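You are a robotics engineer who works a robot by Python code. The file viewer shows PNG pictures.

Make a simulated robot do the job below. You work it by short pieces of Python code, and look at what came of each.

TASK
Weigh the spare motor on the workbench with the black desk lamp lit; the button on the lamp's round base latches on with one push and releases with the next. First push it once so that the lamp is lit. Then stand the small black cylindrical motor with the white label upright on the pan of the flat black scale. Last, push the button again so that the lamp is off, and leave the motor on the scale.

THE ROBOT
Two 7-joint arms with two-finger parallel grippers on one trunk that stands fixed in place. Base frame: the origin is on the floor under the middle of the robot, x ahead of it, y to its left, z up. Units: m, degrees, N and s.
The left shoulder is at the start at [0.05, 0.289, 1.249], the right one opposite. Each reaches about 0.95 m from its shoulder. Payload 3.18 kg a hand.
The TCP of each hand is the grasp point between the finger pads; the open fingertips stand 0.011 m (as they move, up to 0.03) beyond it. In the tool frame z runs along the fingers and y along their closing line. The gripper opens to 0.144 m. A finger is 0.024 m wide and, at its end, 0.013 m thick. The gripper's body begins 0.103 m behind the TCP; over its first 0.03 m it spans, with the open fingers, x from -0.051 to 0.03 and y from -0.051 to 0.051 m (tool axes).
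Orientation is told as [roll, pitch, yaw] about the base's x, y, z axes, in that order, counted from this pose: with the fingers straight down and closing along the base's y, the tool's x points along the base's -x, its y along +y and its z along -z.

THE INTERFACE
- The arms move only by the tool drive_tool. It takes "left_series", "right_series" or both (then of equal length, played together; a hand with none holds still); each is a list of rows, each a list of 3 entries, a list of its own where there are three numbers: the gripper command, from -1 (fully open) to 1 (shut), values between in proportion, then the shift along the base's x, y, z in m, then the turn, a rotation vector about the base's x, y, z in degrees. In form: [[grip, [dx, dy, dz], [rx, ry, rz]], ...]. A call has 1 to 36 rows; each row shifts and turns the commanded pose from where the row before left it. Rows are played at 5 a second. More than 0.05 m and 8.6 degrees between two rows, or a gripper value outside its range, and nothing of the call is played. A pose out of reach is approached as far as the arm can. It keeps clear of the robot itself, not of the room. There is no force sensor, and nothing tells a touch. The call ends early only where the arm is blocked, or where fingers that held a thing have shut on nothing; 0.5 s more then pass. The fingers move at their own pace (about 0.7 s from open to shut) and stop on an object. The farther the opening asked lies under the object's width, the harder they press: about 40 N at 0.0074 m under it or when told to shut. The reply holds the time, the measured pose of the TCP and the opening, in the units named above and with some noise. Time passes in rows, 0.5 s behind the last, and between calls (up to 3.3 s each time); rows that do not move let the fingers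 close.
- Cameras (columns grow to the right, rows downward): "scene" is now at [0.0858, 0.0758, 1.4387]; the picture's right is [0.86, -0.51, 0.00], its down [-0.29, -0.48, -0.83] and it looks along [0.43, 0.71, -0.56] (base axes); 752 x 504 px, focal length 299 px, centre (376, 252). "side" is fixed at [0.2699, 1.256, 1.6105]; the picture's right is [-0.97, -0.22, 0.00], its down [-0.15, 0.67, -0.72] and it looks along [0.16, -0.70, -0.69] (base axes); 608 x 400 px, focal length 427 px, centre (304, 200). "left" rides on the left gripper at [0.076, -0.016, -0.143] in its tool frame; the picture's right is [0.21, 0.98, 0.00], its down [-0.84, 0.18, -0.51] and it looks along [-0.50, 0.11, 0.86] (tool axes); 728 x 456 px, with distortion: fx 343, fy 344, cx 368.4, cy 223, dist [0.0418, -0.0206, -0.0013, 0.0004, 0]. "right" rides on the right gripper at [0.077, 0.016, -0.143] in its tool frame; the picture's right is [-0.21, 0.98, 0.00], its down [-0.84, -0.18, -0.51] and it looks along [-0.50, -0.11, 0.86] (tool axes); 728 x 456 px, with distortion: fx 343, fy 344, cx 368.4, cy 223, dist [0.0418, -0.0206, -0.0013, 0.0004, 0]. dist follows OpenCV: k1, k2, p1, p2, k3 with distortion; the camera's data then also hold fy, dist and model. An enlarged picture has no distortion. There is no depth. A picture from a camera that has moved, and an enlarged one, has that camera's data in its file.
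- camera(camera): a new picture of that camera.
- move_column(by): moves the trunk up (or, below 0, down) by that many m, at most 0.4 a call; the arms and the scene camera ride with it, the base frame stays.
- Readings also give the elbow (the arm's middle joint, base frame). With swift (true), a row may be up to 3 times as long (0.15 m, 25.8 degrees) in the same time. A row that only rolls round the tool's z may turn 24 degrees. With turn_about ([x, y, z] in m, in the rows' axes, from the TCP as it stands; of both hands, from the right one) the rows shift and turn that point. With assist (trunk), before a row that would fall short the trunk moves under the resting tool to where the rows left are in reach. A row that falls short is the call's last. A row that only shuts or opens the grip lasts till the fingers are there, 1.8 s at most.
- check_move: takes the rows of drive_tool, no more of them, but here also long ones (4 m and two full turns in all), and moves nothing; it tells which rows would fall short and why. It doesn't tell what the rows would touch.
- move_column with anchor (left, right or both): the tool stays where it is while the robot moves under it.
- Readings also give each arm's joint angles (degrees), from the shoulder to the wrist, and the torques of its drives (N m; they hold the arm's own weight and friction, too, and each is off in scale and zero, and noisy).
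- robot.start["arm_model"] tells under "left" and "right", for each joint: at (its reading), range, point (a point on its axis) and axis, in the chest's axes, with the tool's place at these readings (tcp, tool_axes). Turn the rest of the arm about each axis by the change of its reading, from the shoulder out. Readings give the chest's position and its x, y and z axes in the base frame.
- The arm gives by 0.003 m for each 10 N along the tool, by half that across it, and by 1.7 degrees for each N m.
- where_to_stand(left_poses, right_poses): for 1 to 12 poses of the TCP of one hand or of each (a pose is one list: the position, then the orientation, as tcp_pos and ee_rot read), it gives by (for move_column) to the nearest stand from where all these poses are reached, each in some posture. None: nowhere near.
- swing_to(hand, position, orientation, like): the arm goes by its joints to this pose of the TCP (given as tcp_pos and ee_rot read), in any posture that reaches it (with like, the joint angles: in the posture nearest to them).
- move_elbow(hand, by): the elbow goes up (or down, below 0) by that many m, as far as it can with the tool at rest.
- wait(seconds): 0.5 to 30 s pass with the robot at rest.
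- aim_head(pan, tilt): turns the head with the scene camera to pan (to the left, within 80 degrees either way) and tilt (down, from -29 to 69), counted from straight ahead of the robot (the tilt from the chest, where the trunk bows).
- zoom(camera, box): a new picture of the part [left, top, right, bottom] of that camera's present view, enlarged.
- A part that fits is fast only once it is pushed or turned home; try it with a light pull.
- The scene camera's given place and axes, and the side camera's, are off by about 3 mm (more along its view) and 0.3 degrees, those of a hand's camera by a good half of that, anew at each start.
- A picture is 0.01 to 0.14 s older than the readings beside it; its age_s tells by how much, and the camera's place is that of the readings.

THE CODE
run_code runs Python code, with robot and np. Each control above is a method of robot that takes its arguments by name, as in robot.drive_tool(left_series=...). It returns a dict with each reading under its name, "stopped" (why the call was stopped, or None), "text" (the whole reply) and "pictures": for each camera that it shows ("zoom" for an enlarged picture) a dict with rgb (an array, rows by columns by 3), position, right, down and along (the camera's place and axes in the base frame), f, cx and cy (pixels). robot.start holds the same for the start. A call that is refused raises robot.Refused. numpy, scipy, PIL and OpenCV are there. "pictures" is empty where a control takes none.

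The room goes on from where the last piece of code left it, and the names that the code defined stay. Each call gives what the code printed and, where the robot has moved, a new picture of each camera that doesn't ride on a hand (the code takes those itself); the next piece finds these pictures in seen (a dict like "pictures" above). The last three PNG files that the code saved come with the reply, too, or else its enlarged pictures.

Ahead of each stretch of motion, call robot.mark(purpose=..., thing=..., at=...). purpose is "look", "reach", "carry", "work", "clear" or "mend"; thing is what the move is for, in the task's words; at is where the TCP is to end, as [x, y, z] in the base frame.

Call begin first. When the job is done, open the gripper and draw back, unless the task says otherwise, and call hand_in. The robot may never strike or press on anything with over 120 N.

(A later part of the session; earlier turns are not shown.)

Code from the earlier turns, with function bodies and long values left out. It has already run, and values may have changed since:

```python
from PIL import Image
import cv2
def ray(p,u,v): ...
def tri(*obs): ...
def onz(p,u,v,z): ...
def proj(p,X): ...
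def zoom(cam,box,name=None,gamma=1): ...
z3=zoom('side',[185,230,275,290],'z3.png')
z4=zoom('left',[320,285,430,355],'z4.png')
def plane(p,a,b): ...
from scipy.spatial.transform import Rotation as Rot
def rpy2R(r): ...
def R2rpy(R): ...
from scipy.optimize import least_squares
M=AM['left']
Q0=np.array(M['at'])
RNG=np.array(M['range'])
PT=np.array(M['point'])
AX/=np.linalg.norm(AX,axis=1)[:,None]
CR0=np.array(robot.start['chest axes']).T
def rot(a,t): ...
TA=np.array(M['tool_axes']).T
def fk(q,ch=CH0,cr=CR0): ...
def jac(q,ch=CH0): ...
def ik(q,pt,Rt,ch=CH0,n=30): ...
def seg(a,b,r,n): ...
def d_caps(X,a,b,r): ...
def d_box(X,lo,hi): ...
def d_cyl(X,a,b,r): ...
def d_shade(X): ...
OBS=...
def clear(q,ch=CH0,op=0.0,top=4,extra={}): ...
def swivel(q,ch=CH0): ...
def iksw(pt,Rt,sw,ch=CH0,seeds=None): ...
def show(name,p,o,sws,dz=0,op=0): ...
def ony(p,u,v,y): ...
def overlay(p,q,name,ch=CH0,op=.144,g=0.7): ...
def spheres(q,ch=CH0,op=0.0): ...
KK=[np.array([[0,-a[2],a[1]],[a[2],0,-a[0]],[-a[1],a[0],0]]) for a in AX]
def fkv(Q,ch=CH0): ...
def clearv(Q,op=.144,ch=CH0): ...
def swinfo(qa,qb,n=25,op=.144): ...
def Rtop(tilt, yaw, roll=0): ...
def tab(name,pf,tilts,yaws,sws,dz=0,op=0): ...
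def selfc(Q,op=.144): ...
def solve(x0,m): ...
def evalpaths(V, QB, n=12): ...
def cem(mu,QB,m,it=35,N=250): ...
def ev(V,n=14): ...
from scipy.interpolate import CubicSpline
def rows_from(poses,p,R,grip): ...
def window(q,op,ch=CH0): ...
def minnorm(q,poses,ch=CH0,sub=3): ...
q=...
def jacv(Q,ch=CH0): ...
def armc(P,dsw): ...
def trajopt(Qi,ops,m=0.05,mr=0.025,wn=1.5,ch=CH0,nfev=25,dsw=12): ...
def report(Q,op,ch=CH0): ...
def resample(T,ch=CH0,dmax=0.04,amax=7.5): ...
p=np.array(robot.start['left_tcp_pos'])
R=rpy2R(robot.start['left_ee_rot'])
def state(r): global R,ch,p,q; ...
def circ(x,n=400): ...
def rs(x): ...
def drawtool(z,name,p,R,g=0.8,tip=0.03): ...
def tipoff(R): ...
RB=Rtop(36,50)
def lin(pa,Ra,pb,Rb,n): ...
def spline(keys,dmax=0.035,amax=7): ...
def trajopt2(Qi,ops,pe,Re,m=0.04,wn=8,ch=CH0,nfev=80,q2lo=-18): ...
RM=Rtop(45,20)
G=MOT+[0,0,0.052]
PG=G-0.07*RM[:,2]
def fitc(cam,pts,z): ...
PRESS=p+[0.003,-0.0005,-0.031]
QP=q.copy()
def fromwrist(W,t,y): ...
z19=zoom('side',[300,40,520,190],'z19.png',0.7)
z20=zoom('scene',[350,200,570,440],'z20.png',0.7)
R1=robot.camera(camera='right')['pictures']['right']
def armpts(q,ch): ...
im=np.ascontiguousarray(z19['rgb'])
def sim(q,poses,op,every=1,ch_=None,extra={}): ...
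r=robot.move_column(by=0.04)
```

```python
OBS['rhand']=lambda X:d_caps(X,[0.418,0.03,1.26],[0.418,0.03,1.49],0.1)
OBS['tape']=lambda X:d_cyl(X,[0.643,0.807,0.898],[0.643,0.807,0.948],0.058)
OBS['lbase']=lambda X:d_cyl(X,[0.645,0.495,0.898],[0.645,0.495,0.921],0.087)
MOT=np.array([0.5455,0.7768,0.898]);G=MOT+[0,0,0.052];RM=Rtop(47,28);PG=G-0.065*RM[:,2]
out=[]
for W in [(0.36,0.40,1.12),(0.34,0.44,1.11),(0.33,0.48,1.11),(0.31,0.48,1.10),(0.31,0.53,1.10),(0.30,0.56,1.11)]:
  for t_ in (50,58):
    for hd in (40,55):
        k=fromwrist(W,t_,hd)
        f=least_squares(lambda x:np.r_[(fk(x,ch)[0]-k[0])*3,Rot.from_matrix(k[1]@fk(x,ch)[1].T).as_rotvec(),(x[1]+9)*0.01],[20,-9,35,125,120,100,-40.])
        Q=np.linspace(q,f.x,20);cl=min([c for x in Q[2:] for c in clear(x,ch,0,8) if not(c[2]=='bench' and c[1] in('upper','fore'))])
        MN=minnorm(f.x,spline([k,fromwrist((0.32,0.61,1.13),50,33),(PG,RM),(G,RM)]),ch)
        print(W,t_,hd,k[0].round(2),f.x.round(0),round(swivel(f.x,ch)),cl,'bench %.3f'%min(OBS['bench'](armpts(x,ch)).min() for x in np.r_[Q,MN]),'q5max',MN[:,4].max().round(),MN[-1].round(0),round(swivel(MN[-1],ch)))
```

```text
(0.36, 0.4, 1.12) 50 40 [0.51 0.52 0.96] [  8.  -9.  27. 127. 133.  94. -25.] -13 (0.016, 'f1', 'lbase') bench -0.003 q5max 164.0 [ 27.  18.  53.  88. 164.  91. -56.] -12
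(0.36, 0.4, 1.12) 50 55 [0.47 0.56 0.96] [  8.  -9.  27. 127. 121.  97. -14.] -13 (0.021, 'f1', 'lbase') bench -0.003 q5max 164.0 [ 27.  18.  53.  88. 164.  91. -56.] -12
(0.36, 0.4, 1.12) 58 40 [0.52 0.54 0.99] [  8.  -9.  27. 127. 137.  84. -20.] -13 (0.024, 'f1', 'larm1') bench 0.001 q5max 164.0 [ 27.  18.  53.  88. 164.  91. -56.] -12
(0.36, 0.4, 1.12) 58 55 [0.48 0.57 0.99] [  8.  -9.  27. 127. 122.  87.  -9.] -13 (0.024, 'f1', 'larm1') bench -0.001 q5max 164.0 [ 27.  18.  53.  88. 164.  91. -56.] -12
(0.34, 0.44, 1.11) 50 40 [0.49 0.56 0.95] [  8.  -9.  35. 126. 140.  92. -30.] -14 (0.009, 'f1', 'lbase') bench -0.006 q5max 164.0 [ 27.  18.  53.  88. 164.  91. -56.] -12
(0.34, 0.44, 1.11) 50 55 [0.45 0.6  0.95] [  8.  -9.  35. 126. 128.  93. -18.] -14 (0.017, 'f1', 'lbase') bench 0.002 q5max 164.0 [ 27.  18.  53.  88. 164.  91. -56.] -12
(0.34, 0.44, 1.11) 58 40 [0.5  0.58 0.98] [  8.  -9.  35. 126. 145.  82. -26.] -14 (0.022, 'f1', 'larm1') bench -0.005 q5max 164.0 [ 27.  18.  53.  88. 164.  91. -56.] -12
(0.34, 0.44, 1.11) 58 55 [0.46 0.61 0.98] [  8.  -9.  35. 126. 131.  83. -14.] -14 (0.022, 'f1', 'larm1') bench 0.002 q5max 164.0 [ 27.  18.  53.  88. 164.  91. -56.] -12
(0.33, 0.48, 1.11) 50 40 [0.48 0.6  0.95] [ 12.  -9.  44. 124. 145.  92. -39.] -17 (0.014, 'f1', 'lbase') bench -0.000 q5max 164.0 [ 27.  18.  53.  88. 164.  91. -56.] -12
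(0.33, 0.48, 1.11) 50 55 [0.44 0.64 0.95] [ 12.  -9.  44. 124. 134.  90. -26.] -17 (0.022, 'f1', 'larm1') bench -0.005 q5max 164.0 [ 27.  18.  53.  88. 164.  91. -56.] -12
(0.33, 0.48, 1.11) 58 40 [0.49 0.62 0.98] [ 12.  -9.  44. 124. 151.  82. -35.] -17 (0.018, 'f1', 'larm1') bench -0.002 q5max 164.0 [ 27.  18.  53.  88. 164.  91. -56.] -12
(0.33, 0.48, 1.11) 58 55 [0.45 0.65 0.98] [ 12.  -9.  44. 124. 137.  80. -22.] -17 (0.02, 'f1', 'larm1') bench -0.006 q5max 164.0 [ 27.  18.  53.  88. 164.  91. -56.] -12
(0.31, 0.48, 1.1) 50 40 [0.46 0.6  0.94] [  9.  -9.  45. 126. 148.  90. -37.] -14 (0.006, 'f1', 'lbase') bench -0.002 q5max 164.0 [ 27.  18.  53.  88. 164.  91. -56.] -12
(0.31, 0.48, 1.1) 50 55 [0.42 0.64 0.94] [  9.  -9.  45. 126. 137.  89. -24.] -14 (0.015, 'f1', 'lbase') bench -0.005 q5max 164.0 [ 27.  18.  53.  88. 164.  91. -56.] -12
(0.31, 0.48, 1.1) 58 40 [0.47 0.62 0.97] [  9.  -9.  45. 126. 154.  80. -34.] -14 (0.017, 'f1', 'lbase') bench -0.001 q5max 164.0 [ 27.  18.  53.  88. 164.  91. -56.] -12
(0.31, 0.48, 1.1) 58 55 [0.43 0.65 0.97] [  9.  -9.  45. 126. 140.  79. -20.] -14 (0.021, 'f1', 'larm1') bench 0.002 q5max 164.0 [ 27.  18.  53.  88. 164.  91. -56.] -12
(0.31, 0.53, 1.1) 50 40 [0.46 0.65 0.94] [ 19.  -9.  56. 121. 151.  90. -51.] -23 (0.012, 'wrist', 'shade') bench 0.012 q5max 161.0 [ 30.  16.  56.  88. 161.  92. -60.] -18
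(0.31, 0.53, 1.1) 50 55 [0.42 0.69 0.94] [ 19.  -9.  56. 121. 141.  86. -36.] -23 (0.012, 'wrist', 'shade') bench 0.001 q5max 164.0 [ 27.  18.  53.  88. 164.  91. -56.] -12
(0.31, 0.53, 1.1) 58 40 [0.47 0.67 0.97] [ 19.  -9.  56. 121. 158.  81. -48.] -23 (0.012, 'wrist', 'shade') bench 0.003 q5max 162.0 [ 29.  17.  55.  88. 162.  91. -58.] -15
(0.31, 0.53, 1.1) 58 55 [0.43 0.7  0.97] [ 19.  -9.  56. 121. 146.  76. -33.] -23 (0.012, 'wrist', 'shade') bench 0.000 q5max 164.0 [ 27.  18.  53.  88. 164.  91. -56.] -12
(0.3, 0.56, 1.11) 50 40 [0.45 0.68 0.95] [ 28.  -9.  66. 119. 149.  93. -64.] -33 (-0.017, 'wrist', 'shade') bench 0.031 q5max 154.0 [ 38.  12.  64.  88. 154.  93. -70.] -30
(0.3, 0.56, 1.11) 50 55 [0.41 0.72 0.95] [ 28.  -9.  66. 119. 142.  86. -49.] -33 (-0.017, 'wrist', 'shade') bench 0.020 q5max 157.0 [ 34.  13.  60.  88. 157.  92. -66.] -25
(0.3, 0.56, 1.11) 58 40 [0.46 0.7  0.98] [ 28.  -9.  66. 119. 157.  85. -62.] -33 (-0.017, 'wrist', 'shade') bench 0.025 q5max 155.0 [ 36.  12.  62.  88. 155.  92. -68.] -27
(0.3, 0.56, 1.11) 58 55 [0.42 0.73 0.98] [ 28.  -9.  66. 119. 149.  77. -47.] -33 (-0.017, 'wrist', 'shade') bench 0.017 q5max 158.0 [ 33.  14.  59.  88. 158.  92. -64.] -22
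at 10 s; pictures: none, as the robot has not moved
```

```python
def fkva(Q,ch):
    n=len(Q);R=np.tile(CR0,(n,1,1));t=np.tile(ch,(n,1));P=[];A=[]
    for i in range(7):
        P.append(R@PT[i]+t);A.append(R@AX[i]);th=np.radians(Q[:,i]-Q0[i])[:,None,None]
        Ri=np.eye(3)+np.sin(th)*KK[i]+(1-np.cos(th))*(KK[i]@KK[i]);t=t+np.einsum('nij,nj->ni',R,PT[i]-Ri@PT[i]);R=R@Ri
    return R@np.array(M['tcp'])+t,R@TA,np.stack(P,1),np.stack(A,1)
dmot=lambda X:d_cyl(X,MOT,MOT+[0,0,0.094],0.016)
def cl2(Q,op,ch,motor=True):
    p,R,P,A=fkva(Q,ch);n=len(Q)
    loc=np.vstack([seg([0,0,-.25],[0,0,-.13],(.058,.056),4),[[0.082,-0.017,-0.155,0.03]],seg([0,.04,-.09],[0,op/2+.008,.015],(.025,.016),3),seg([0,-.04,-.09],[0,-op/2-.008,.015],(.025,.016),3)])
    E=np.stack([P[:,3]+s*A[:,3] for s in(-.025,.025)],1)
    F=P[:,3,None]+(P[:,5]-P[:,3])[:,None]*np.array([.15,.27,.4,.55,.7,.85])[None,:,None]
    X=np.concatenate([E,F,p[:,None]+np.einsum('nij,kj->nki',R,loc[:,:3])],1);r=np.r_[[.055]*2,[.055]*6,loc[:,3]]
    fs=[OBS[k] for k in('shade','bench','larm1','larm2','lbase','jar','tape','scale')]+([lambda X:dmot(X)+0.02] if motor else [])
    D=np.stack([(f(X.reshape(-1,3)).reshape(n,-1)-r).min(1) for f in fs],1)
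    J=np.concatenate([np.cross(A,p[:,None]-P),A],2).transpose(0,2,1)
    return D,p,R,J
def trajopt3(Qi,op,pe,Re,ns,m=0.04,wn=8,nfev=60,q2lo=-9):
    qa=Qi[0]
    lo=RNG[:,0]+15;hi=RNG[:,1]-14;hi[5]=138;lo[1]=q2lo;hi[3]=126
    def full(Xs):
        N=len(Xs);V=Xs.reshape(N,-1,7)
        s=np.linspace(0,1,max(ns,1)+1)[None,:-1,None]
        return np.concatenate([qa*(1-s)+V[:,:1]*s,V],1)
    def resb(Xs):
        Q=full(Xs);N,n,_=Q.shape
        Qm=(Q[:,1:]+Q[:,:-1])/2;D,p,R,J=cl2(np.concatenate([Q,Qm],1).reshape(-1,7),op,ch)
        p=p.reshape(N,-1,3)[:,:n];R=R.reshape(N,-1,9)[:,:n];J=J.reshape(N,-1,6,7)[:,n:]
        nv=np.stack([(-1)**i*np.linalg.det(np.delete(J,i,3)) for i in range(7)],2);nv/=np.linalg.norm(nv,axis=2)[...,None]
        dq=np.radians(np.diff(Q,axis=1));f=lambda a:a.reshape(N,-1)
        return np.concatenate([f(dq*0.25),f(np.diff(dq,axis=1)*0.4),f(np.diff(p,axis=1)*1.5),f(np.diff(p,2,axis=1)*3),f(np.diff(R,axis=1)*0.25),f((nv*dq).sum(2)[:,ns:]*wn),
            f(np.maximum(m-D,0)*6),f(np.maximum(lo-Q,0)*.05),f(np.maximum(Q-hi,0)*.05),(p[:,-1]-pe)*30,(R[:,-1]-Re.ravel())*6],1)
    def jc(x):
        F=resb(np.vstack([x,x+0.005*np.eye(len(x))]));return ((F[1:]-F[0])/0.005).T
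    r=least_squares(lambda x:resb(x[None])[0],Qi[max(ns,1):].ravel(),jac=jc,max_nfev=nfev,x_scale=10.)
    return full(r.x[None])[0],r.cost
def rep(T,op):
    D,p_,R_,_=cl2(T,op,ch)
    for x,d,a,b in zip(T,D,p_,R_):print('  ',x.round(0).astype(int),a.round(2),'tilt %d hd %d'%(np.degrees(np.arccos(-b[2,2])),np.degrees(np.arctan2(b[1,2],b[0,2]))),(a-.251*b[:,2]).round(2),round(swivel(x,ch)),(d*1000).round().astype(int))
RM=Rtop(52,35);PG=G-0.065*RM[:,2]
QM=iksw(PG,RM,-30,ch,seeds=[[45,14,69,95,140,106,-89]])[0];print(QM)
TT={}
for ns in(0,4,7):
    TT[ns],c=trajopt3(np.linspace(q,QM,11),0.04,PG,RM,ns);print(ns,c);rep(TT[ns],0.04)
```

```text
[ 34.0983   3.9894  63.7503 105.3844 151.0777  95.3763 -65.8565]
0 0.27150743326028254
   [ 27   2   6 107 106 132 -18] [0.6  0.45 0.99] tilt 36 hd 50 [0.51 0.34 1.19] -1 [ 94  50  23  55  38 288 262 332 290]
   [ 24   2   6 111  92 137 -26] [0.55 0.49 0.99] tilt 40 hd 65 [0.49 0.34 1.18] 0 [ 69  42  40  68  41 287 245 290 255]
   [ 22   4  11 111  88 138 -36] [0.52 0.53 0.98] tilt 40 hd 75 [0.47 0.37 1.17] -1 [ 43  32  79  70  32 242 220 238 215]
   [ 18   9  19 111  99 138 -46] [0.48 0.59 0.95] tilt 35 hd 77 [0.45 0.44 1.16] 2 [ 21   8 119 104  64 183 191 173 172]
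   [ 17  14  38 111 122 138 -55] [0.45 0.65 0.94] tilt 25 hd 52 [0.38 0.57 1.17] 1 [ 15   9 186 111 123 119 170 106 138]
   [ 19  19  51 105 137 138 -64] [0.43 0.7  0.95] tilt 26 hd 25 [0.33 0.65 1.18] -3 [ 37  22 230 163 163  96 151  60 119]
   [ 22  22  56 102 144 136 -69] [0.44 0.73 0.97] tilt 31 hd 16 [0.31 0.69 1.19] -7 [ 60  33 249 192 183 105 135  42  98]
   [ 25  21  59  99 148 131 -71] [0.45 0.74 0.98] tilt 36 hd 15 [0.31 0.7  1.19] -12 [ 71  39 253 203 189 113 118  40  77]
   [ 29  18  61  99 149 123 -71] [0.47 0.75 0.99] tilt 41 hd 18 [0.31 0.7  1.18] -18 [ 68  40 250 199 187 119  99  42  57]
   [ 32  12  63 102 150 111 -68] [0.49 0.75 0.99] tilt 46 hd 25 [0.33 0.67 1.17] -24 [ 56  36 242 183 179 123  81  48  42]
   [ 34   4  63 105 151  96 -65] [0.5  0.75 0.99] tilt 51 hd 35 [0.34 0.63 1.15] -29 [ 55  41 224 167 170 127  69  57  36]
4 0.07084825879872206
   [ 27   2   6 107 106 132 -18] [0.6  0.45 0.99] tilt 36 hd 50 [0.51 0.34 1.19] -1 [ 94  50  23  55  38 288 262 332 290]
   [ 26  -1  12 111 110 131 -30] [0.59 0.45 0.99] tilt 34 hd 41 [0.48 0.36 1.2 ] -6 [ 81  56  34  56  38 303 261 327 286]
   [ 24  -4  18 116 114 130 -43] [0.57 0.46 0.99] tilt 33 hd 32 [0.45 0.38 1.2 ] -11 [ 62  60  47  61  37 315 259 318 281]
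   [ 23  -7  24 121 117 130 -55] [0.55 0.46 0.99] tilt 34 hd 26 [0.42 0.4  1.19] -15 [ 44  60  63  72  37 293 257 307 273]
   [ 21  -9  30 126 121 129 -68] [0.53 0.47 0.98] tilt 36 hd 21 [0.39 0.42 1.19] -19 [ 37  57  83  87  40 269 255 295 265]
   [ 19  -8  36 127 130 127 -71] [0.51 0.49 0.97] tilt 37 hd 17 [0.36 0.45 1.17] -18 [ 33  44  93 105  36 232 240 267 244]
   [ 19  -7  44 126 139 124 -73] [0.49 0.53 0.96] tilt 40 hd 16 [0.34 0.49 1.16] -19 [ 38  39 102 121  42 193 213 227 209]
   [ 21  -4  50 123 145 119 -73] [0.49 0.58 0.97] tilt 43 hd 18 [0.33 0.53 1.15] -20 [ 44  41 117 134  55 162 176 180 164]
   [ 25  -2  56 118 148 113 -71] [0.49 0.63 0.97] tilt 46 hd 22 [0.33 0.56 1.15] -22 [ 50  44 144 151  82 139 135 130 114]
   [ 29   1  60 112 150 105 -68] [0.5  0.69 0.98] tilt 49 hd 28 [0.33 0.6  1.15] -26 [ 53  39 184 164 121 127 101  84  65]
   [ 33   4  63 105 151  96 -65] [0.5  0.75 0.99] tilt 51 hd 35 [0.34 0.63 1.15] -29 [ 55  41 223 167 170 127  70  57  36]
7 0.114519409450368
   [ 27   2   6 107 106 132 -18] [0.6  0.45 0.99] tilt 36 hd 50 [0.51 0.34 1.19] -1 [ 94  50  23  55  38 288 262 332 290]
   [ 26   1  10 110 109 130 -26] [0.59 0.46 0.99] tilt 35 hd 44 [0.49 0.35 1.19] -4 [ 87  53  26  53  38 297 257 326 284]
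   [ 25  -1  14 112 113 127 -35] [0.59 0.46 0.99] tilt 35 hd 39 [0.47 0.37 1.19] -7 [ 78  56  30  54  38 306 251 318 276]
   [ 24  -3  18 115 116 125 -43] [0.58 0.47 0.99] tilt 36 hd 35 [0.46 0.38 1.19] -10 [ 62  61  35  57  38 315 245 309 268]
   [ 23  -5  22 118 119 123 -52] [0.57 0.48 0.99] tilt 37 hd 32 [0.44 0.4  1.19] -13 [ 49  60  41  62  37 300 238 298 258]
   [ 22  -6  26 121 123 121 -60] [0.55 0.49 0.99] tilt 39 hd 29 [0.42 0.41 1.18] -15 [ 40  59  51  70  36 285 232 286 248]
   [ 21  -8  30 124 126 118 -69] [0.54 0.5  0.99] tilt 40 hd 28 [0.39 0.42 1.18] -18 [ 36  58  64  80  35 269 226 274 237]
   [ 19 -10  34 127 129 116 -77] [0.52 0.51 0.99] tilt 42 hd 27 [0.37 0.43 1.17] -20 [ 35  56  81  92  38 251 221 260 227]
   [ 20  -7  43 124 139 111 -76] [0.51 0.57 0.97] tilt 44 hd 27 [0.35 0.49 1.15] -20 [ 32  44  99 105  41 195 175 198 171]
   [ 25  -2  54 116 147 105 -71] [0.5  0.65 0.98] tilt 47 hd 30 [0.34 0.56 1.15] -22 [ 44  47 150 138  88 147 116 118  92]
   [ 33   5  63 105 151  96 -64] [0.5  0.75 0.99] tilt 51 hd 35 [0.34 0.63 1.15] -28 [ 54  39 223 167 170 127  70  57  37]
at 10 s; pictures: none, as the robot has not moved
```

```python
W0=p-0.251*R[:,2];print(W0,swivel(q,ch))
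pf,Rf,_,_=fk(q,ch)
for i in range(3):
    d=np.eye(3)[i]*0.03;print('W',i,round(swivel(minnorm(q,[(pf+d,Rf)],ch)[-1],ch)-swivel(q,ch),2))
for nm,Rn in(('tilt+10',Rtop(46,50)),('hd+10',Rtop(36,60)),('roll+10',Rtop(36,50,10))):
    Rn=Rn@RB.T@Rf;x=minnorm(q,[(pf-.251*Rf[:,2]+.251*Rn[:,2],Rn)],ch)[-1];print(nm,round(swivel(x,ch)-swivel(q,ch),2),x.round(0))
for W,t_,hd,ro in[((0.44,0.33,1.19),36,50,20),((0.44,0.33,1.20),32,45,25),((0.43,0.35,1.20),32,50,30),((0.45,0.33,1.20),32,55,35)]:
    Rn=Rtop(t_,hd,ro);print(W,t_,hd,ro);sim(q,spline([(p,R),(np.array(W)+.251*Rn[:,2],Rn)]),0.03,10)
```

```text
[0.5056 0.3394 1.1887] -0.9339317518743057
W 0 -0.14
W 1 0.73
W 2 -0.38
tilt+10 2.86 [ 27.   4.   5. 107. 111. 120.  -9.]
hd+10 -1.26 [ 28.   1.   7. 107.  97. 137. -16.]
roll+10 2.26 [ 27.   4.   5. 107. 107. 133. -27.]
(0.44, 0.33, 1.19) 36 50 20
1 [ 25   3   6 110 105 135 -25] [0.584 0.451 0.986] W [0.49 0.34 1.19] E [0.23 0.31 0.97] 0 bench 0.042 [(0.04, 'f1', 'larm1'), (0.04, 'f1', 'lbase')] 
4 [ 19   4   5 120  99 144 -46] [0.535 0.443 0.987] W [0.44 0.33 1.19] E [0.2  0.32 0.96] 3 bench 0.027 [(0.044, 'f1', 'lbase'), (0.056, 'f2', 'lbase')] 
(0.44, 0.33, 1.2) 32 45 25
1 [ 26   3   6 110 105 135 -26] [0.587 0.447 0.986] W [0.49 0.34 1.19] E [0.24 0.31 0.97] 0 bench 0.043 [(0.04, 'f1', 'lbase'), (0.041, 'f1', 'larm1')] 
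5 [ 20   5   4 121  97 153 -61] [0.534 0.424 0.987] W [0.44 0.33 1.2 ] E [0.2  0.32 0.96] 3 bench 0.024 [(0.053, 'f1', 'lbase'), (0.058, 'f2', 'lbase')] 
(0.43, 0.35, 1.2) 32 50 30
1 [ 25   3   6 110 105 136 -27] [0.583 0.453 0.986] W [0.49 0.34 1.19] E [0.23 0.31 0.97] 0 bench 0.041 [(0.039, 'f1', 'larm1'), (0.04, 'f1', 'lbase')] 
5 [ 19   6   7 122  94 155 -67] [0.515 0.452 0.987] W [0.43 0.35 1.2 ] E [0.2  0.33 0.96] 3 bench 0.019 [(0.052, 'f1', 'lbase'), (0.065, 'f2', 'lbase')] 
(0.45, 0.33, 1.2) 32 55 35
1 [ 26   3   6 109 104 136 -27] [0.585 0.45  0.986] W [0.49 0.34 1.19] E [0.24 0.31 0.97] 0 bench 0.043 [(0.039, 'f1', 'larm1'), (0.04, 'f1', 'lbase')] 
5 [ 22   1   7 119  88 153 -69] [0.526 0.439 0.987] W [0.45 0.33 1.2 ] E [0.21 0.3  0.96] -2 bench 0.050 [(0.05, 'f1', 'lbase'), (0.061, 'f2', 'lbase')]
at 10 s; pictures: none, as the robot has not moved
```

```python
QS=np.array([23.5,-10,27,123,118,127,-55.])
rep(np.linspace(q,QS,6),0)
pS,RS_,_,_=fk(QS,ch)
robot.mark(purpose='reach',thing='small black cylindrical motor with the white label',at=G.round(4).tolist())
try:
    r=robot.swing_to(hand='left',position=pS.tolist(),orientation=R2rpy(RS_).tolist(),like=QS.tolist());state(r)
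except robot.Refused as e: print('refused',e)
```

```text
[ 27   2   6 107 106 132 -18] [0.6  0.45 0.99] tilt 36 hd 50 [0.51 0.34 1.19] -1 [ 94  50  21  55  38 288 272 350 305]
   [ 27   0  11 110 109 131 -25] [0.59 0.45 0.99] tilt 34 hd 43 [0.49 0.35 1.2 ] -5 [ 85  56  29  55  40 301 275 349 306]
   [ 26  -3  15 113 111 130 -33] [0.59 0.45 0.99] tilt 34 hd 37 [0.47 0.36 1.2 ] -9 [ 75  64  36  56  42 315 276 347 304]
   [ 25  -5  19 116 113 129 -40] [0.57 0.45 0.99] tilt 34 hd 32 [0.45 0.38 1.2 ] -13 [ 64  66  45  60  43 320 276 341 300]
   [ 24  -8  23 120 116 128 -48] [0.56 0.46 0.99] tilt 35 hd 28 [0.43 0.39 1.2 ] -16 [ 52  66  54  66  43 306 276 334 295]
   [ 24 -10  27 123 118 127 -55] [0.55 0.46 0.99] tilt 36 hd 24 [0.41 0.4  1.19] -19 [ 41  66  66  75  43 290 275 326 290]
refused it found no way there; nothing moved
at 10 s; pictures: scene, side
```

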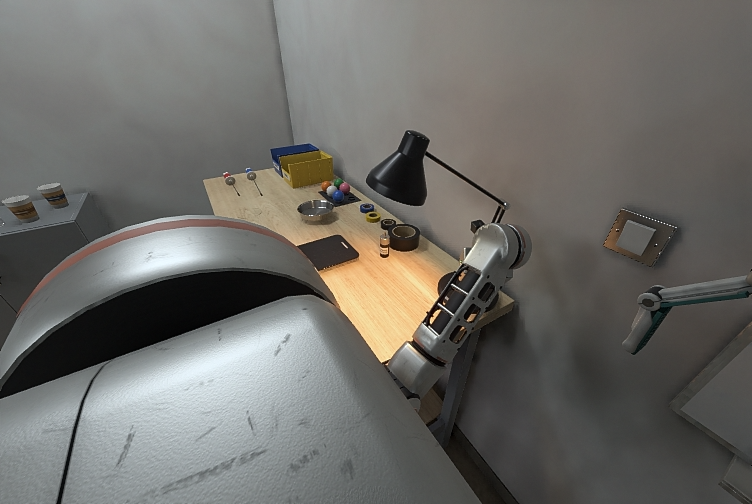

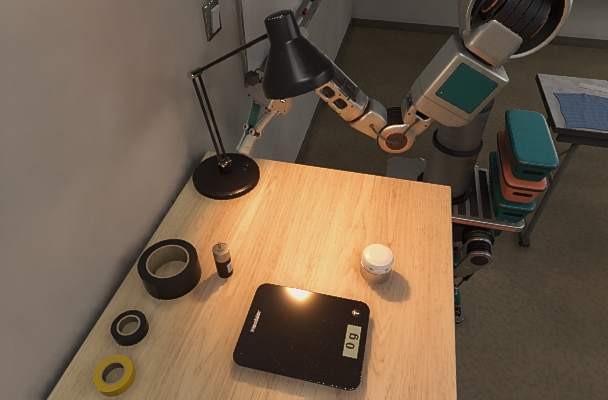

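```python
def q2range(x,pp,RR):
    out=[x[1]]
    for sg in(1,-1):
        y=x.copy();prev=None
        for k in range(60):
            n=np.linalg.svd(jac(y,ch)[0])[2][-1];n=n*sg if prev is None else n*np.sign(n@prev);prev=n;z=y+n*3
            if (z<RNG[:,0]).any() or (z>RNG[:,1]).any():break
            y,e=ik(z,pp,RR,ch);out.append(y[1])
    return round(min(out),1),round(max(out),1)
for W in((0.42,0.38,1.19),):
  for t_ in(30,25,20,15,10,5):
    pp,RR=fromwrist(W,t_,90);poses=lin(p,R,pp,RR,10);x=minnorm(q,poses,ch)[-1]
    print(W,t_,x.round(0),np.linalg.norm(fk(x,ch)[0]-pp).round(4),q2range(x,pp,RR),robot.check_move(left_series=rows_from(poses,p,R,1))['text'])
for W in((0.36,0.47,1.15),):
  for hd in(0,-10,-20,-30,-40):
    pp,RR=fromwrist(W,55,hd);poses=lin(p,R,pp,RR,14);x=minnorm(q,poses,ch)[-1]
    print(W,hd,x.round(0),np.linalg.norm(fk(x,ch)[0]-pp).round(4),q2range(x,pp,RR),robot.check_move(left_series=rows_from(poses,p,R,1))['text'])
```

```text
(0.42, 0.38, 1.19) 30 [ 23. -12.  25. 122.  66. 149. -26.] 0.0 (np.float64(-23.0), np.float64(-6.8)) every row is in reach
(0.42, 0.38, 1.19) 25 [ 25. -15.  27. 122.  64. 151. -29.] 0.0 (np.float64(-22.3), np.float64(-11.3)) every row is in reach
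(0.42, 0.38, 1.19) 20 [ 27. -19.  31. 122.  62. 153. -32.] 0.0 (np.float64(-22.2), np.float64(-15.3)) every row is in reach
(0.42, 0.38, 1.19) 15 [ 29. -22.  34. 122.  60. 155. -36.] 0.0 (np.float64(-22.9), np.float64(-19.7)) every row is in reach
(0.42, 0.38, 1.19) 10 [ 30. -23.  36. 122.  53. 164. -44.] 0.0076 (np.float64(-23.0), np.float64(-23.0)) every row is in reach
(0.42, 0.38, 1.19) 5 [ 34. -23.  41. 123.  50. 164. -48.] 0.0465 (np.float64(-23.0), np.float64(-23.0)) every row is in reach
(0.36, 0.47, 1.15) 0 [ 17.  -5.  38. 124. 164. 109. -69.] 0.0001 (np.float64(-22.7), np.float64(-5.4)) left hand would fall short: row 14 (row 14: the arm would meet the robot's body; short by 0.003 m and 4.0 degrees; another posture of the arm reaches the last pose; with assist the robot looks for a place from which the rows are in reach)
(0.36, 0.47, 1.15) -10 [ 19.  -8.  40. 124. 164. 118. -83.] 0.0 (np.float64(-22.3), np.float64(-7.8)) left hand would fall short: row 13, 14 (row 13: the arm would meet the robot's body; short by 0.003 m and 5.0 degrees; another posture of the arm reaches the last pose; with assist the robot looks for a place from which the rows are in reach)
(0.36, 0.47, 1.15) -20 [ 19.  -8.  41. 124. 164. 127. -93.] 0.0 (np.float64(-22.8), np.float64(-8.1)) left hand would fall short: row 12, 13, 14 (row 12: the arm would meet the robot's body; short by 0.005 m and 5.0 degrees; another posture of the arm reaches the last pose; with assist the robot looks for a place from which the rows are in reach)
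(0.36, 0.47, 1.15) -30 [  18.   -7.   40.  124.  164.  137. -103.] 0.0 (np.float64(-22.1), np.float64(-7.1)) left hand would fall short: row 11, 12, 13, 14 (row 11: the arm would meet the robot's body; short by 0.008 m and 6.0 degrees; another posture of the arm reaches the last pose; with assist the robot looks for a place from which the rows are in reach)
(0.36, 0.47, 1.15) -40 [  16.   -5.   38.  124.  164.  147. -112.] 0.0 (np.float64(-11.4), np.float64(-5.1)) left hand would fall short: row 10, 11, 12, 13, 14 (row 10: the arm would meet the robot's body; short by 0.006 m and 4.0 degrees; another posture of the arm reaches the last pose; with assist the robot looks for a place from which the rows are in reach)
at 10 s; pictures: scene, side
```

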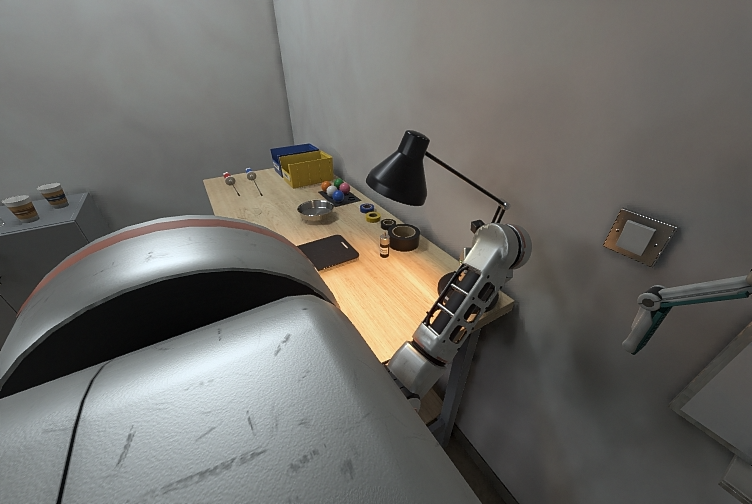

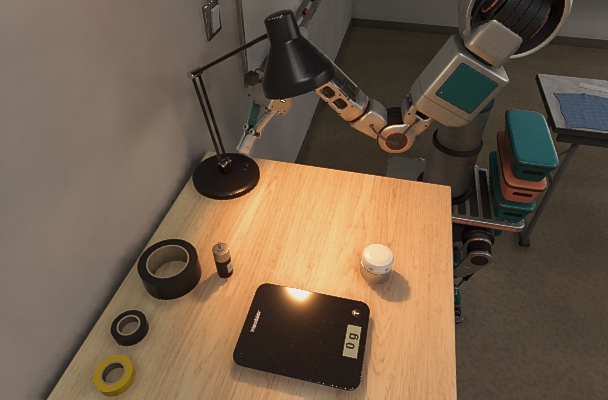

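```python
TT={}
for tm,hm in((48,45),(45,50)):
    RM=Rtop(tm,hm);G=MOT+[0,0,0.058];PG=G-0.06*RM[:,2]
    keys=[(p,R),fromwrist((0.51,0.36,1.15),50,80),fromwrist((0.52,0.45,1.11),58,95),fromwrist((0.46,0.54,1.12),56,80),(PG,RM)]
    MN=np.vstack([q,minnorm(q,spline(keys),ch)]);Qi=CubicSpline(np.linspace(0,1,len(MN)),MN)(np.linspace(0,1,13))
    TT[hm],c=trajopt3(Qi,0.04,PG,RM,0,m=0.045,q2lo=1,nfev=150);print(tm,hm,c);rep(TT[hm],0.04)
```

```text
48 45 0.23387601708429195
   [ 27   2   6 107 106 132 -18] [0.6  0.45 0.99] tilt 36 hd 50 [0.51 0.34 1.19] -1 [ 94  50  23  55  38 288 262 332 290]
   [ 23   1   5 113  98 133 -15] [0.57 0.46 0.99] tilt 40 hd 57 [0.48 0.32 1.18] -1 [ 76  47  40  84  44 298 269 320 285]
   [ 22   1   5 112  90 134 -11] [0.55 0.48 0.99] tilt 43 hd 66 [0.48 0.32 1.18] -1 [ 63  46  44  89  47 298 257 297 265]
   [ 25   2   6 106  85 134  -7] [0.54 0.51 1.  ] tilt 46 hd 77 [0.5  0.34 1.17] 0 [ 52  44  50  77  46 274 228 265 235]
   [ 27   5   7  99  82 133  -3] [0.54 0.56 0.99] tilt 49 hd 85 [0.53 0.36 1.16] 2 [ 44  41  44  61  45 253 184 228 195]
   [ 29  10   7  92  85 130   0] [0.55 0.6  0.99] tilt 52 hd 90 [0.55 0.4  1.14] 6 [ 43  41  41  58  57 237 137 185 150]
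   [ 29  15   7  87  91 125   2] [0.55 0.65 0.98] tilt 54 hd 91 [0.56 0.44 1.13] 10 [ 51  47  44  59  69 212  95 146 106]
   [ 28  19   8  85  99 119   1] [0.55 0.68 0.98] tilt 55 hd 89 [0.55 0.47 1.12] 13 [ 57  42  51  57  77 190  64 113  68]
   [ 24  23  10  88 108 112  -3] [0.54 0.71 0.97] tilt 56 hd 85 [0.52 0.5  1.11] 17 [ 46  34  76  77  79 172  49  85  43]
   [ 17  26  12  94 119 106  -9] [0.52 0.72 0.96] tilt 55 hd 78 [0.48 0.52 1.1 ] 22 [ 43  24 117 105  89 157  53  62  37]
   [ 12  28  18  99 132 103 -16] [0.51 0.73 0.96] tilt 51 hd 70 [0.45 0.55 1.12] 24 [ 41  22 157 116 109 138  61  48  39]
   [ 10  29  25 101 145 102 -20] [0.51 0.74 0.96] tilt 46 hd 59 [0.42 0.58 1.14] 22 [ 33  24 183 117 134 127  63  44  39]
   [ 12  26  35 104 155  98 -18] [0.51 0.74 1.  ] tilt 47 hd 46 [0.38 0.61 1.16] 14 [ 21  22 202 120 163 128  61  64  32]
45 50 0.1988286790362513
   [ 27   2   6 107 106 132 -18] [0.6  0.45 0.99] tilt 36 hd 50 [0.51 0.34 1.19] -1 [ 94  50  23  55  38 288 262 332 290]
   [ 24   1   5 112  97 135 -17] [0.57 0.46 0.99] tilt 39 hd 57 [0.48 0.32 1.19] -1 [ 78  49  40  82  44 298 269 321 286]
   [ 23   1   4 112  89 135 -13] [0.55 0.48 1.  ] tilt 43 hd 67 [0.48 0.32 1.18] -1 [ 66  48  44  87  46 299 258 299 267]
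   [ 25   2   5 107  84 135  -8] [0.54 0.51 1.  ] tilt 46 hd 76 [0.5  0.33 1.17] 0 [ 54  45  49  77  46 276 233 270 239]
   [ 27   5   6 100  81 134  -3] [0.54 0.55 0.99] tilt 49 hd 85 [0.53 0.36 1.16] 2 [ 45  41  46  63  45 256 191 235 203]
   [ 29  10   6  93  83 132   2] [0.55 0.59 0.99] tilt 53 hd 90 [0.55 0.39 1.14] 6 [ 42  40  39  58  56 239 146 195 160]
   [ 29  15   5  88  89 127   7] [0.55 0.63 0.99] tilt 56 hd 91 [0.56 0.42 1.13] 11 [ 46  45  42  66  70 213 104 158 117]
   [ 28  19   5  85  97 120   9] [0.56 0.67 0.98] tilt 57 hd 89 [0.55 0.46 1.12] 15 [ 56  42  44  60  79 190  69 126  78]
   [ 25  23   7  87 107 113   7] [0.55 0.7  0.98] tilt 57 hd 85 [0.53 0.49 1.11] 18 [ 53  38  63  72  78 171  47 100  49]
   [ 19  26  10  92 117 107   2] [0.54 0.72 0.96] tilt 56 hd 79 [0.5  0.51 1.1 ] 22 [ 45  28  99  97  82 159  45  74  36]
   [ 13  29  14  97 129 103  -4] [0.52 0.73 0.96] tilt 53 hd 72 [0.46 0.54 1.11] 26 [ 44  24 141 116  99 141  53  53  37]
   [ 10  31  20 100 141 102  -9] [0.51 0.74 0.96] tilt 48 hd 63 [0.43 0.57 1.13] 26 [ 35  27 171 115 123 128  57  48  37]
   [ 13  31  29 102 152 103 -10] [0.52 0.74 1.  ] tilt 45 hd 50 [0.4  0.61 1.17] 20 [  6  34 196 100 161 126  58  66  31]
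at 10 s; pictures: none, as the robot has not moved
```

```python
hv=lambda a:np.array([np.cos(np.radians(a)),np.sin(np.radians(a)),0])
RM=Rtop(46,52);G=MOT+[0,0,0.063]-0.009*hv(52)
RPG=Rtop(48,62);PG=MOT+[0,0,0.064]-0.058*hv(62)
T5,c=trajopt3(TT[50],0.05,PG,RPG,0,m=0.042,q2lo=1.5,nfev=200);print(c);rep(T5,0.05)
QQ=resample(T5,ch,dmax=0.03,amax=6.5)[1:];poses=[fk(x,ch)[:2] for x in QQ];poses[-1]=(PG,RPG)
MN=minnorm(q,poses+lin(PG,RPG,G,RM,3),ch);print('minnorm');rep(MN,0.055)
g55=1-2*0.055/0.144
grip=[1]*4+[g55]*(len(poses)-4)
rows=rows_from(poses,p,R,grip);print(len(rows),robot.check_move(left_series=rows_from(poses+lin(PG,RPG,G,RM,3),p,R,g55))['text'])
```

```text
0.07713119471066839
   [ 27   2   6 107 106 132 -18] [0.6  0.45 0.99] tilt 36 hd 50 [0.51 0.34 1.19] -1 [ 94  50  24  55  38 288 259 328 286]
   [ 25   2   5 111  98 137 -25] [0.57 0.45 0.99] tilt 37 hd 55 [0.49 0.33 1.19] -1 [ 87  48  39  70  44 292 267 323 285]
   [ 25   1   4 112  90 138 -27] [0.56 0.47 1.  ] tilt 41 hd 63 [0.48 0.32 1.19] -1 [ 81  49  41  75  51 296 261 306 270]
   [ 26   1   4 109  82 138 -24] [0.55 0.49 1.01] tilt 46 hd 73 [0.5  0.32 1.19] 0 [ 72  51  43  68  60 289 248 287 250]
   [ 27   4   3 104  77 137 -17] [0.54 0.52 1.02] tilt 51 hd 81 [0.52 0.33 1.18] 2 [ 62  46  51  57  69 272 225 264 225]
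   [ 28   8   1  99  75 136  -8] [0.54 0.55 1.03] tilt 57 hd 86 [0.53 0.34 1.16] 7 [ 52  40  47  47  77 255 191 239 197]
   [ 28  14  -1  94  78 134   2] [0.55 0.59 1.03] tilt 63 hd 89 [0.55 0.37 1.14] 13 [ 44  43  40  42  87 224 156 211 165]
   [ 28  19  -4  90  83 129  11] [0.56 0.63 1.03] tilt 67 hd 89 [0.55 0.39 1.12] 20 [ 41  39  42  45  95 196 122 182 130]
   [ 27  24  -5  88  92 123  19] [0.56 0.66 1.02] tilt 69 hd 87 [0.55 0.42 1.11] 25 [ 42  40  42  61  86 172  90 153  94]
   [ 23  28  -3  89 102 116  23] [0.56 0.69 1.  ] tilt 67 hd 83 [0.53 0.46 1.1 ] 29 [ 43  39  60  86  80 154  64 123  63]
   [ 18  31   1  93 115 110  23] [0.55 0.71 0.99] tilt 63 hd 78 [0.5  0.49 1.1 ] 31 [ 49  37  88  99  86 143  46  95  43]
   [ 13  34   7  97 128 105  20] [0.53 0.72 0.97] tilt 57 hd 71 [0.47 0.52 1.11] 33 [ 39  36 127 109 101 136  43  68  39]
   [  9  35  16 101 145 103  15] [0.52 0.73 0.96] tilt 48 hd 62 [0.43 0.56 1.13] 32 [ 34  36 165 113 123 124  51  49  45]
minnorm
   [ 25   2   5 111  98 137 -25] [0.57 0.45 1.  ] tilt 37 hd 55 [0.49 0.33 1.19] 0 [ 87  48  39  71  44 291 266 320 283]
   [ 25   2   4 112  91 139 -27] [0.56 0.47 1.  ] tilt 41 hd 63 [0.48 0.32 1.19] 0 [ 81  48  40  75  50 294 261 306 270]
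   [ 25   1   4 110  85 139 -26] [0.55 0.48 1.01] tilt 44 hd 70 [0.49 0.32 1.19] 0 [ 75  50  40  72  56 294 253 293 257]
   [ 26   2   3 108  80 138 -23] [0.55 0.5  1.02] tilt 47 hd 75 [0.5  0.32 1.19] 0 [ 69  49  42  66  62 282 244 280 243]
   [ 27   4   3 105  77 138 -18] [0.54 0.52 1.02] tilt 51 hd 80 [0.51 0.32 1.18] 2 [ 63  46  48  59  67 271 229 266 228]
   [ 28   6   2 102  76 137 -13] [0.54 0.54 1.03] tilt 54 hd 84 [0.53 0.33 1.17] 5 [ 57  42  48  51  73 262 207 251 211]
   [ 28  10   0  98  76 136  -6] [0.55 0.56 1.03] tilt 59 hd 87 [0.54 0.35 1.16] 9 [ 50  40  44  45  79 247 182 232 190]
   [ 28  14  -2  94  78 134   2] [0.55 0.59 1.03] tilt 63 hd 89 [0.55 0.37 1.14] 14 [ 44  44  40  42  87 222 154 210 164]
   [ 28  18  -4  90  82 131  10] [0.55 0.62 1.03] tilt 66 hd 89 [0.55 0.39 1.13] 19 [ 42  39  42  44  95 199 127 187 136]
   [ 27  23  -5  88  89 126  16] [0.56 0.65 1.02] tilt 68 hd 88 [0.55 0.41 1.11] 24 [ 42  40  41  54  90 178 100 163 107]
   [ 25  26  -5  88  97 120  21] [0.56 0.67 1.01] tilt 68 hd 85 [0.54 0.44 1.1 ] 28 [ 42  41  49  74  81 160  75 137  77]
   [ 21  30  -2  91 108 113  23] [0.55 0.7  1.  ] tilt 66 hd 81 [0.52 0.47 1.1 ] 31 [ 45  40  72  93  82 146  53 108  52]
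   [ 17  33   2  94 119 109  23] [0.54 0.71 0.98] tilt 61 hd 76 [0.49 0.5  1.1 ] 33 [ 48  38  98 102  90 140  43  86  41]
   [ 13  34   6  97 128 106  21] [0.53 0.72 0.97] tilt 57 hd 71 [0.47 0.52 1.11] 34 [ 40  37 125 108 100 135  42  68  40]
   [ 10  35  11 100 137 104  18] [0.53 0.72 0.97] tilt 52 hd 67 [0.45 0.54 1.12] 34 [ 37  38 148 112 111 128  46  55  43]
   [  8  36  16 101 145 103  16] [0.52 0.73 0.96] tilt 47 hd 61 [0.43 0.56 1.13] 33 [ 33  38 165 113 124 123  51  48  47]
   [  9  36  18  98 151  98  13] [0.53 0.74 0.96] tilt 47 hd 58 [0.43 0.58 1.13] 33 [ 34  37 174 115 132 116  37  41  33]
   [  9  37  19  96 156  94  10] [0.53 0.76 0.96] tilt 46 hd 55 [0.43 0.6  1.13] 32 [ 35  37 185 120 141 109  24  41  25]
   [ 10  38  21  92 161  91   7] [0.54 0.77 0.96] tilt 45 hd 51 [0.43 0.63 1.14] 32 [ 37  37 196 127 150 103  11  46  24]
16 every row is in reach
at 10 s; pictures: scene, side
```

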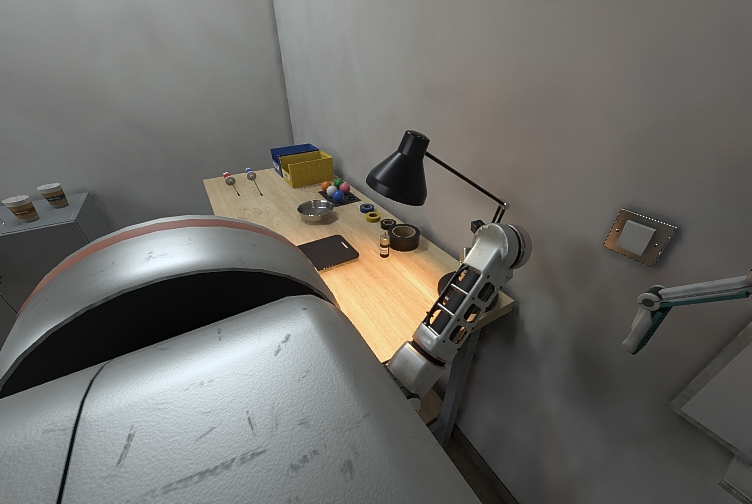

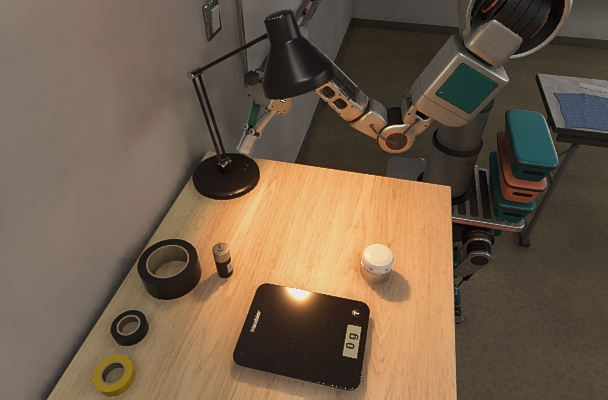

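```python
grip=[1]*8+[g55]*(len(poses)-8)
OUT=[(p.copy(),R.copy())]+poses
rows=rows_from(poses,p,R,grip)
robot.mark(purpose='reach',thing='small black cylindrical motor with the white label',at=G.round(4).tolist())
r=robot.drive_tool(left_series=rows);state(r)
L3=robot.camera(camera='left')['pictures']['left'];Image.fromarray(L3['rgb']).save('left3.png')
print(proj(L3,MOT+[0,0,0.094]),proj(L3,MOT+[0,0,0.0765]),proj(L3,MOT))
z22=zoom('left',[240,0,520,240],'z22.png',0.8)
z23=zoom('side',[150,180,330,310],'z23.png',0.8)
print(proj(z22,MOT+[0,0,0.094]),proj(z22,MOT+[0,0,0.0765]),proj(z22,MOT))
```

```text
t: 13.3
left_tcp_pos: [0.519, 0.7258, 0.9638]
left_ee_rot: [-0.1, 47.8, -118.1]
left_opening: 0.0551
left_joint angles: [8.6, 35.6, 15.8, 101.0, 145.3, 103.1, 15.3]
left_joint torques: [16.08, 19.91, 5.57, 9.64, -0.67, -0.58, 0.1]
left_elbow: [0.1235, 0.5073, 1.0029]
right_tcp_pos: [0.4178, 0.0298, 1.2361]
right_ee_rot: [0.0, 0.1, -0.1]
right_opening: 0.1435
right_joint angles: [125.1, 6.8, -97.4, 93.6, -87.8, 103.6, -129.3]
right_joint torques: [17.21, 4.97, 8.75, -4.69, -0.03, 0.22, -0.27]
right_elbow: [0.3504, -0.3006, 1.4911]
left joints allow a turn about the tool's z of: [210.0, -140.0]
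trunk travel left (down, up): [-0.368, 0.002]
chest position: [0.0303, -0.001, 1.2881]
chest axes: [[1.0, 0.0, -0.0026], [0.0, 1.0, 0.0], [0.0026, 0.0, 1.0]]
head pan, tilt: [59.0, 34.2]
stopped None swivel 33 fk err [-0.0007 -0.0004 -0.0008] 0.15 [(0.028, 'wrist', 'shade'), (0.032, 'upper', 'bench'), (0.036, 'fore', 'shade'), (0.055, 'f1', 'tape')]
[394.9036  69.0681] [386.7064  94.7131] [364.2817 164.7502]
[392.5835 128.2111] [377.0521 176.3394] [334.1831 309.18  ]
at 13 s; pictures: scene, side, left3.png, z22.png, z23.png
```

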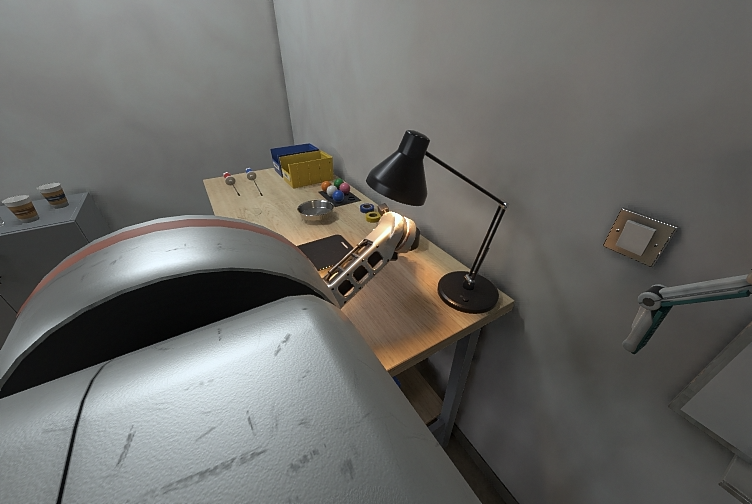

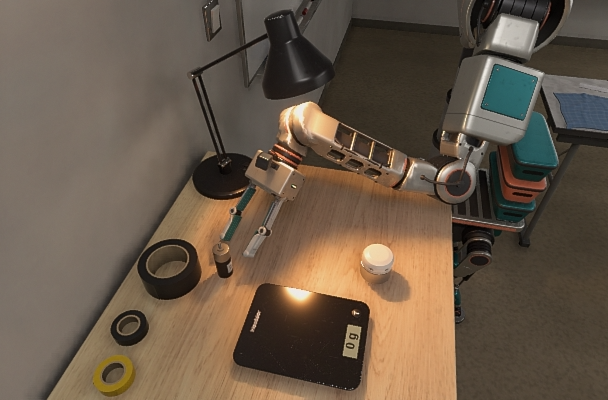

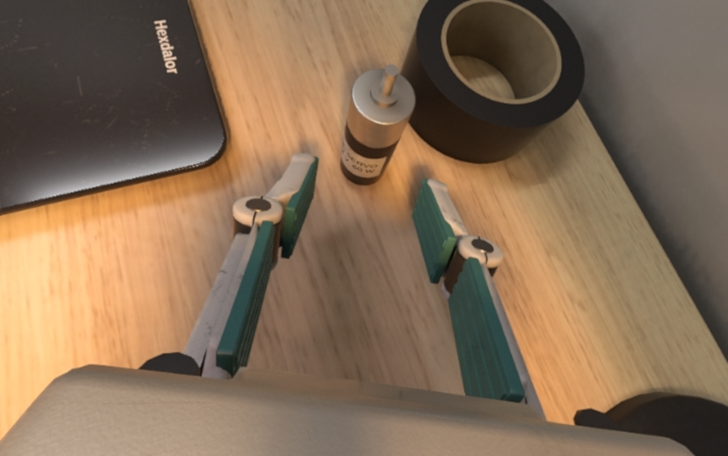

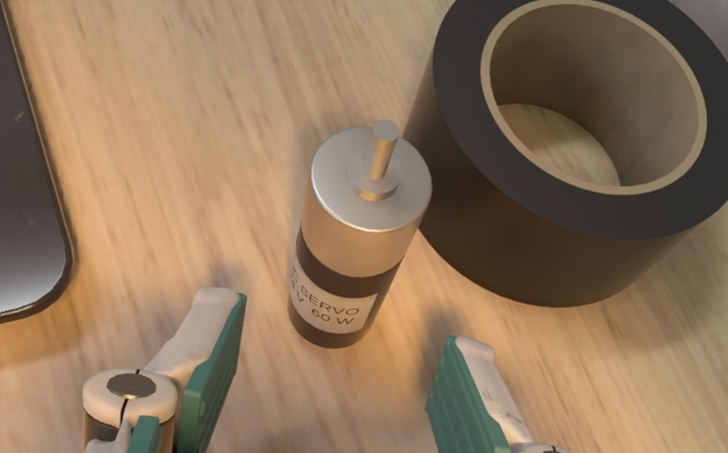

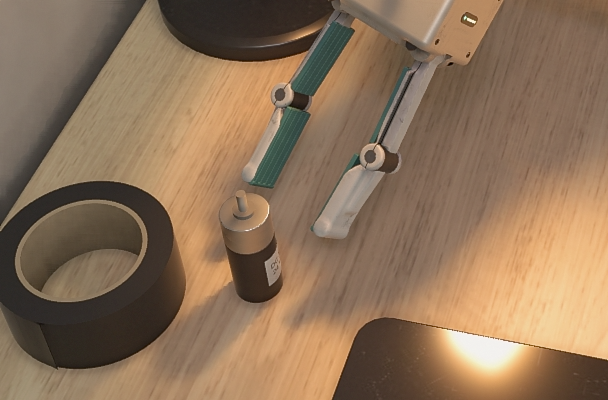

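```python
mt=onz(z22,371.5,179,0.9745);print(mt,onz(z22,386,131,0.992),tri((z22,386,131),(z3,233,86),(z4,342,390)))
print('finger mid',(R.T@(onz(z22,246,296,0.9545)-p)),(R.T@(onz(z22,448,338,0.9545)-p)))
tp,e=fitc(z22,[(440,22),(433,65),(447,125),(490,185),(550,224),(620,238),(680,230),(722,205)],0.946);print(tp,e)
print('tape top',tri((z22,593,96),(z23,81,251)))
MOT=np.array([mt[0],mt[1],0.898])
RM=Rtop(47,52);G=MOT+[0,0,0.062]-0.009*hv(52);print(G)
app=lin(p,R,G,RM,4)
for pp,RR in app:
    X=pp+np.array([[a,b,c] for a in(-.012,.012) for b in(-.041,-.0275,.0275,.041) for c in(0,.026)])@RR.T
    print('tape',(np.linalg.norm(X[:,:2]-tp[:2],axis=1)-tp[2]).min().round(4),'motor',(np.linalg.norm(X[:,:2]-MOT[:2],axis=1)-.016).min().round(4))
qg=minnorm(q,app,ch)[-1]
SC=np.array([0.368,0.879,0.918])
for hs in(65,72,80):
    Rz=Rot.from_euler('z',hs-52,degrees=True).as_matrix();RS=Rz@RM;PS=SC+Rz@(G-MOT)
    Rh=lambda f:Rot.from_euler('z',(hs-52)*f,degrees=True).as_matrix()@RM
    car=spline([(G,RM),(G+[-.002,.001,.012],RM),(G+[-.035,.035,.036],Rh(.3)),(PS+[.03,-.015,.022],Rh(.9)),(PS+[0,0,.012],RS)],dmax=.025)
    print(hs);rep(minnorm(qg,car,ch),.032)
```

```text
[0.5438 0.7764 0.9745] [0.5437 0.7764 0.992 ] (array([0.5447, 0.7767, 0.9921]), array([0.0009, 0.0005, 0.001 ]))
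finger mid [ 0.0113 -0.0284  0.0263] [0.011  0.0276 0.0259]
[-600.8624 -443.8511  747.9847] 0.02523016419365831
tape top (array([0.6466, 0.809 , 0.9449]), array([0.0006, 0.0006]))
[0.5382 0.7693 0.96  ]
tape -0.1287 motor 0.0139
tape -0.1169 motor 0.0091
tape -0.105 motor 0.0103
tape -0.0931 motor 0.0115
65
   [  9  40  22  94 161  92   6] [0.53 0.77 0.98] tilt 46 hd 52 [0.42 0.63 1.15] 33 [ 26  54 205 119 165 107  25  58   5]
   [  9  41  24  95 162  94   6] [0.52 0.79 0.99] tilt 46 hd 54 [0.41 0.64 1.16] 33 [ 19  63 226 120 187 107  37  57  -4]
   [  7  42  26  95 162  95   6] [0.5 0.8 1. ] tilt 46 hd 55 [0.4  0.65 1.17] 34 [ 18  66 247 128 207 107  52  54  17]
   [  5  42  28  96 162  95   6] [0.49 0.82 1.  ] tilt 46 hd 57 [0.39 0.66 1.17] 34 [ 22  66 265 138 223 107  68  52  36]
   [  3  42  31  97 162  96   5] [0.47 0.83 1.  ] tilt 46 hd 59 [0.37 0.67 1.17] 35 [ 29  65 282 149 239 107  87  53  58]
   [  0  42  34  98 162  97   5] [0.44 0.83 1.  ] tilt 46 hd 60 [0.35 0.67 1.17] 35 [ 38  64 301 162 255 109 108  55  78]
   [ -3  42  38 100 162  97   5] [0.42 0.84 1.  ] tilt 46 hd 62 [0.34 0.68 1.17] 35 [ 49  63 319 176 272 112 129  55  99]
   [ -5  42  41 101 163  97   4] [0.4  0.85 1.  ] tilt 46 hd 63 [0.32 0.69 1.17] 35 [ 62  63 338 192 289 112 151  56 119]
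   [ -7  41  44 101 163  96   3] [0.38 0.86 1.  ] tilt 46 hd 64 [0.3  0.7  1.17] 35 [ 77  64 356 208 305 104 170  54 139]
   [ -8  39  47 101 164  95   2] [0.36 0.87 0.99] tilt 47 hd 65 [0.29 0.7  1.16] 33 [ 97  60 373 228 319  94 189  46 157]
72
   [ 10  40  22  94 161  92   6] [0.53 0.77 0.98] tilt 46 hd 52 [0.42 0.63 1.15] 33 [ 26  54 205 119 165 107  25  58   5]
   [  9  41  23  95 160  95   6] [0.52 0.79 0.99] tilt 46 hd 55 [0.41 0.64 1.16] 33 [ 18  63 225 118 186 108  37  57  -4]
   [  8  42  25  95 159  96   7] [0.5 0.8 1. ] tilt 46 hd 58 [0.41 0.65 1.17] 34 [ 16  66 243 123 206 108  52  54  17]
   [  6  42  27  95 159  97   8] [0.49 0.82 1.  ] tilt 46 hd 60 [0.39 0.66 1.17] 34 [ 19  67 257 130 221 108  68  52  37]
   [  4  43  29  96 158  99   8] [0.47 0.83 1.  ] tilt 46 hd 62 [0.38 0.66 1.17] 35 [ 23  67 272 139 236 108  86  53  57]
   [  2  43  32  98 157 100   9] [0.45 0.83 1.  ] tilt 46 hd 65 [0.37 0.67 1.17] 35 [ 29  66 288 150 252 109 107  55  75]
   [ -1  43  34  99 156 101   9] [0.42 0.84 1.  ] tilt 46 hd 67 [0.35 0.67 1.17] 35 [ 37  65 304 162 268 110 129  55  95]
   [ -3  42  37 100 156 101   9] [0.4  0.85 1.  ] tilt 46 hd 69 [0.34 0.68 1.17] 36 [ 47  64 320 175 284 112 150  56 115]
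   [ -5  42  40 100 156 101   9] [0.38 0.86 1.  ] tilt 46 hd 70 [0.32 0.69 1.17] 35 [ 61  64 336 190 300 108 170  54 134]
   [ -6  40  43 100 157  99   8] [0.37 0.87 0.99] tilt 46 hd 71 [0.31 0.7  1.16] 35 [ 79  61 352 209 314  96 189  46 153]
80
   [ 10  40  22  94 161  92   6] [0.53 0.77 0.98] tilt 46 hd 52 [0.42 0.63 1.15] 33 [ 26  54 205 119 165 107  25  58   5]
   [ 10  41  23  94 159  95   7] [0.52 0.79 0.99] tilt 46 hd 56 [0.42 0.64 1.16] 33 [ 17  63 223 115 185 108  37  56  -4]
   [  9  42  24  94 157  98   9] [0.5 0.8 1. ] tilt 46 hd 60 [0.41 0.64 1.17] 34 [ 14  67 237 117 204 109  51  54  18]
   [  8  43  25  95 155 100  10] [0.49 0.82 1.  ] tilt 46 hd 63 [0.4  0.65 1.17] 34 [ 15  68 248 123 218 109  67  52  38]
   [  6  43  26  95 153 102  11] [0.47 0.82 1.  ] tilt 46 hd 67 [0.4  0.66 1.17] 35 [ 17  69 259 129 233 109  86  53  54]
   [  4  43  28  96 152 104  12] [0.45 0.83 1.  ] tilt 46 hd 70 [0.38 0.66 1.17] 36 [ 21  69 271 137 248 109 107  55  72]
   [  2  44  30  97 150 106  13] [0.42 0.84 1.  ] tilt 46 hd 73 [0.37 0.67 1.17] 36 [ 26  69 284 146 262 109 129  55  91]
   [  0  44  33  98 149 107  14] [0.4  0.85 1.  ] tilt 46 hd 76 [0.36 0.67 1.17] 36 [ 34  69 298 157 276 110 150  56 111]
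   [ -2  43  35  98 149 107  14] [0.39 0.86 1.  ] tilt 46 hd 78 [0.35 0.68 1.17] 36 [ 45  68 312 170 290 110 170  54 130]
   [ -3  42  38  98 149 106  14] [0.37 0.87 0.99] tilt 46 hd 79 [0.33 0.69 1.16] 36 [ 61  64 326 188 301 101 185  46 143]
at 13 s; pictures: none, as the robot has not moved
```

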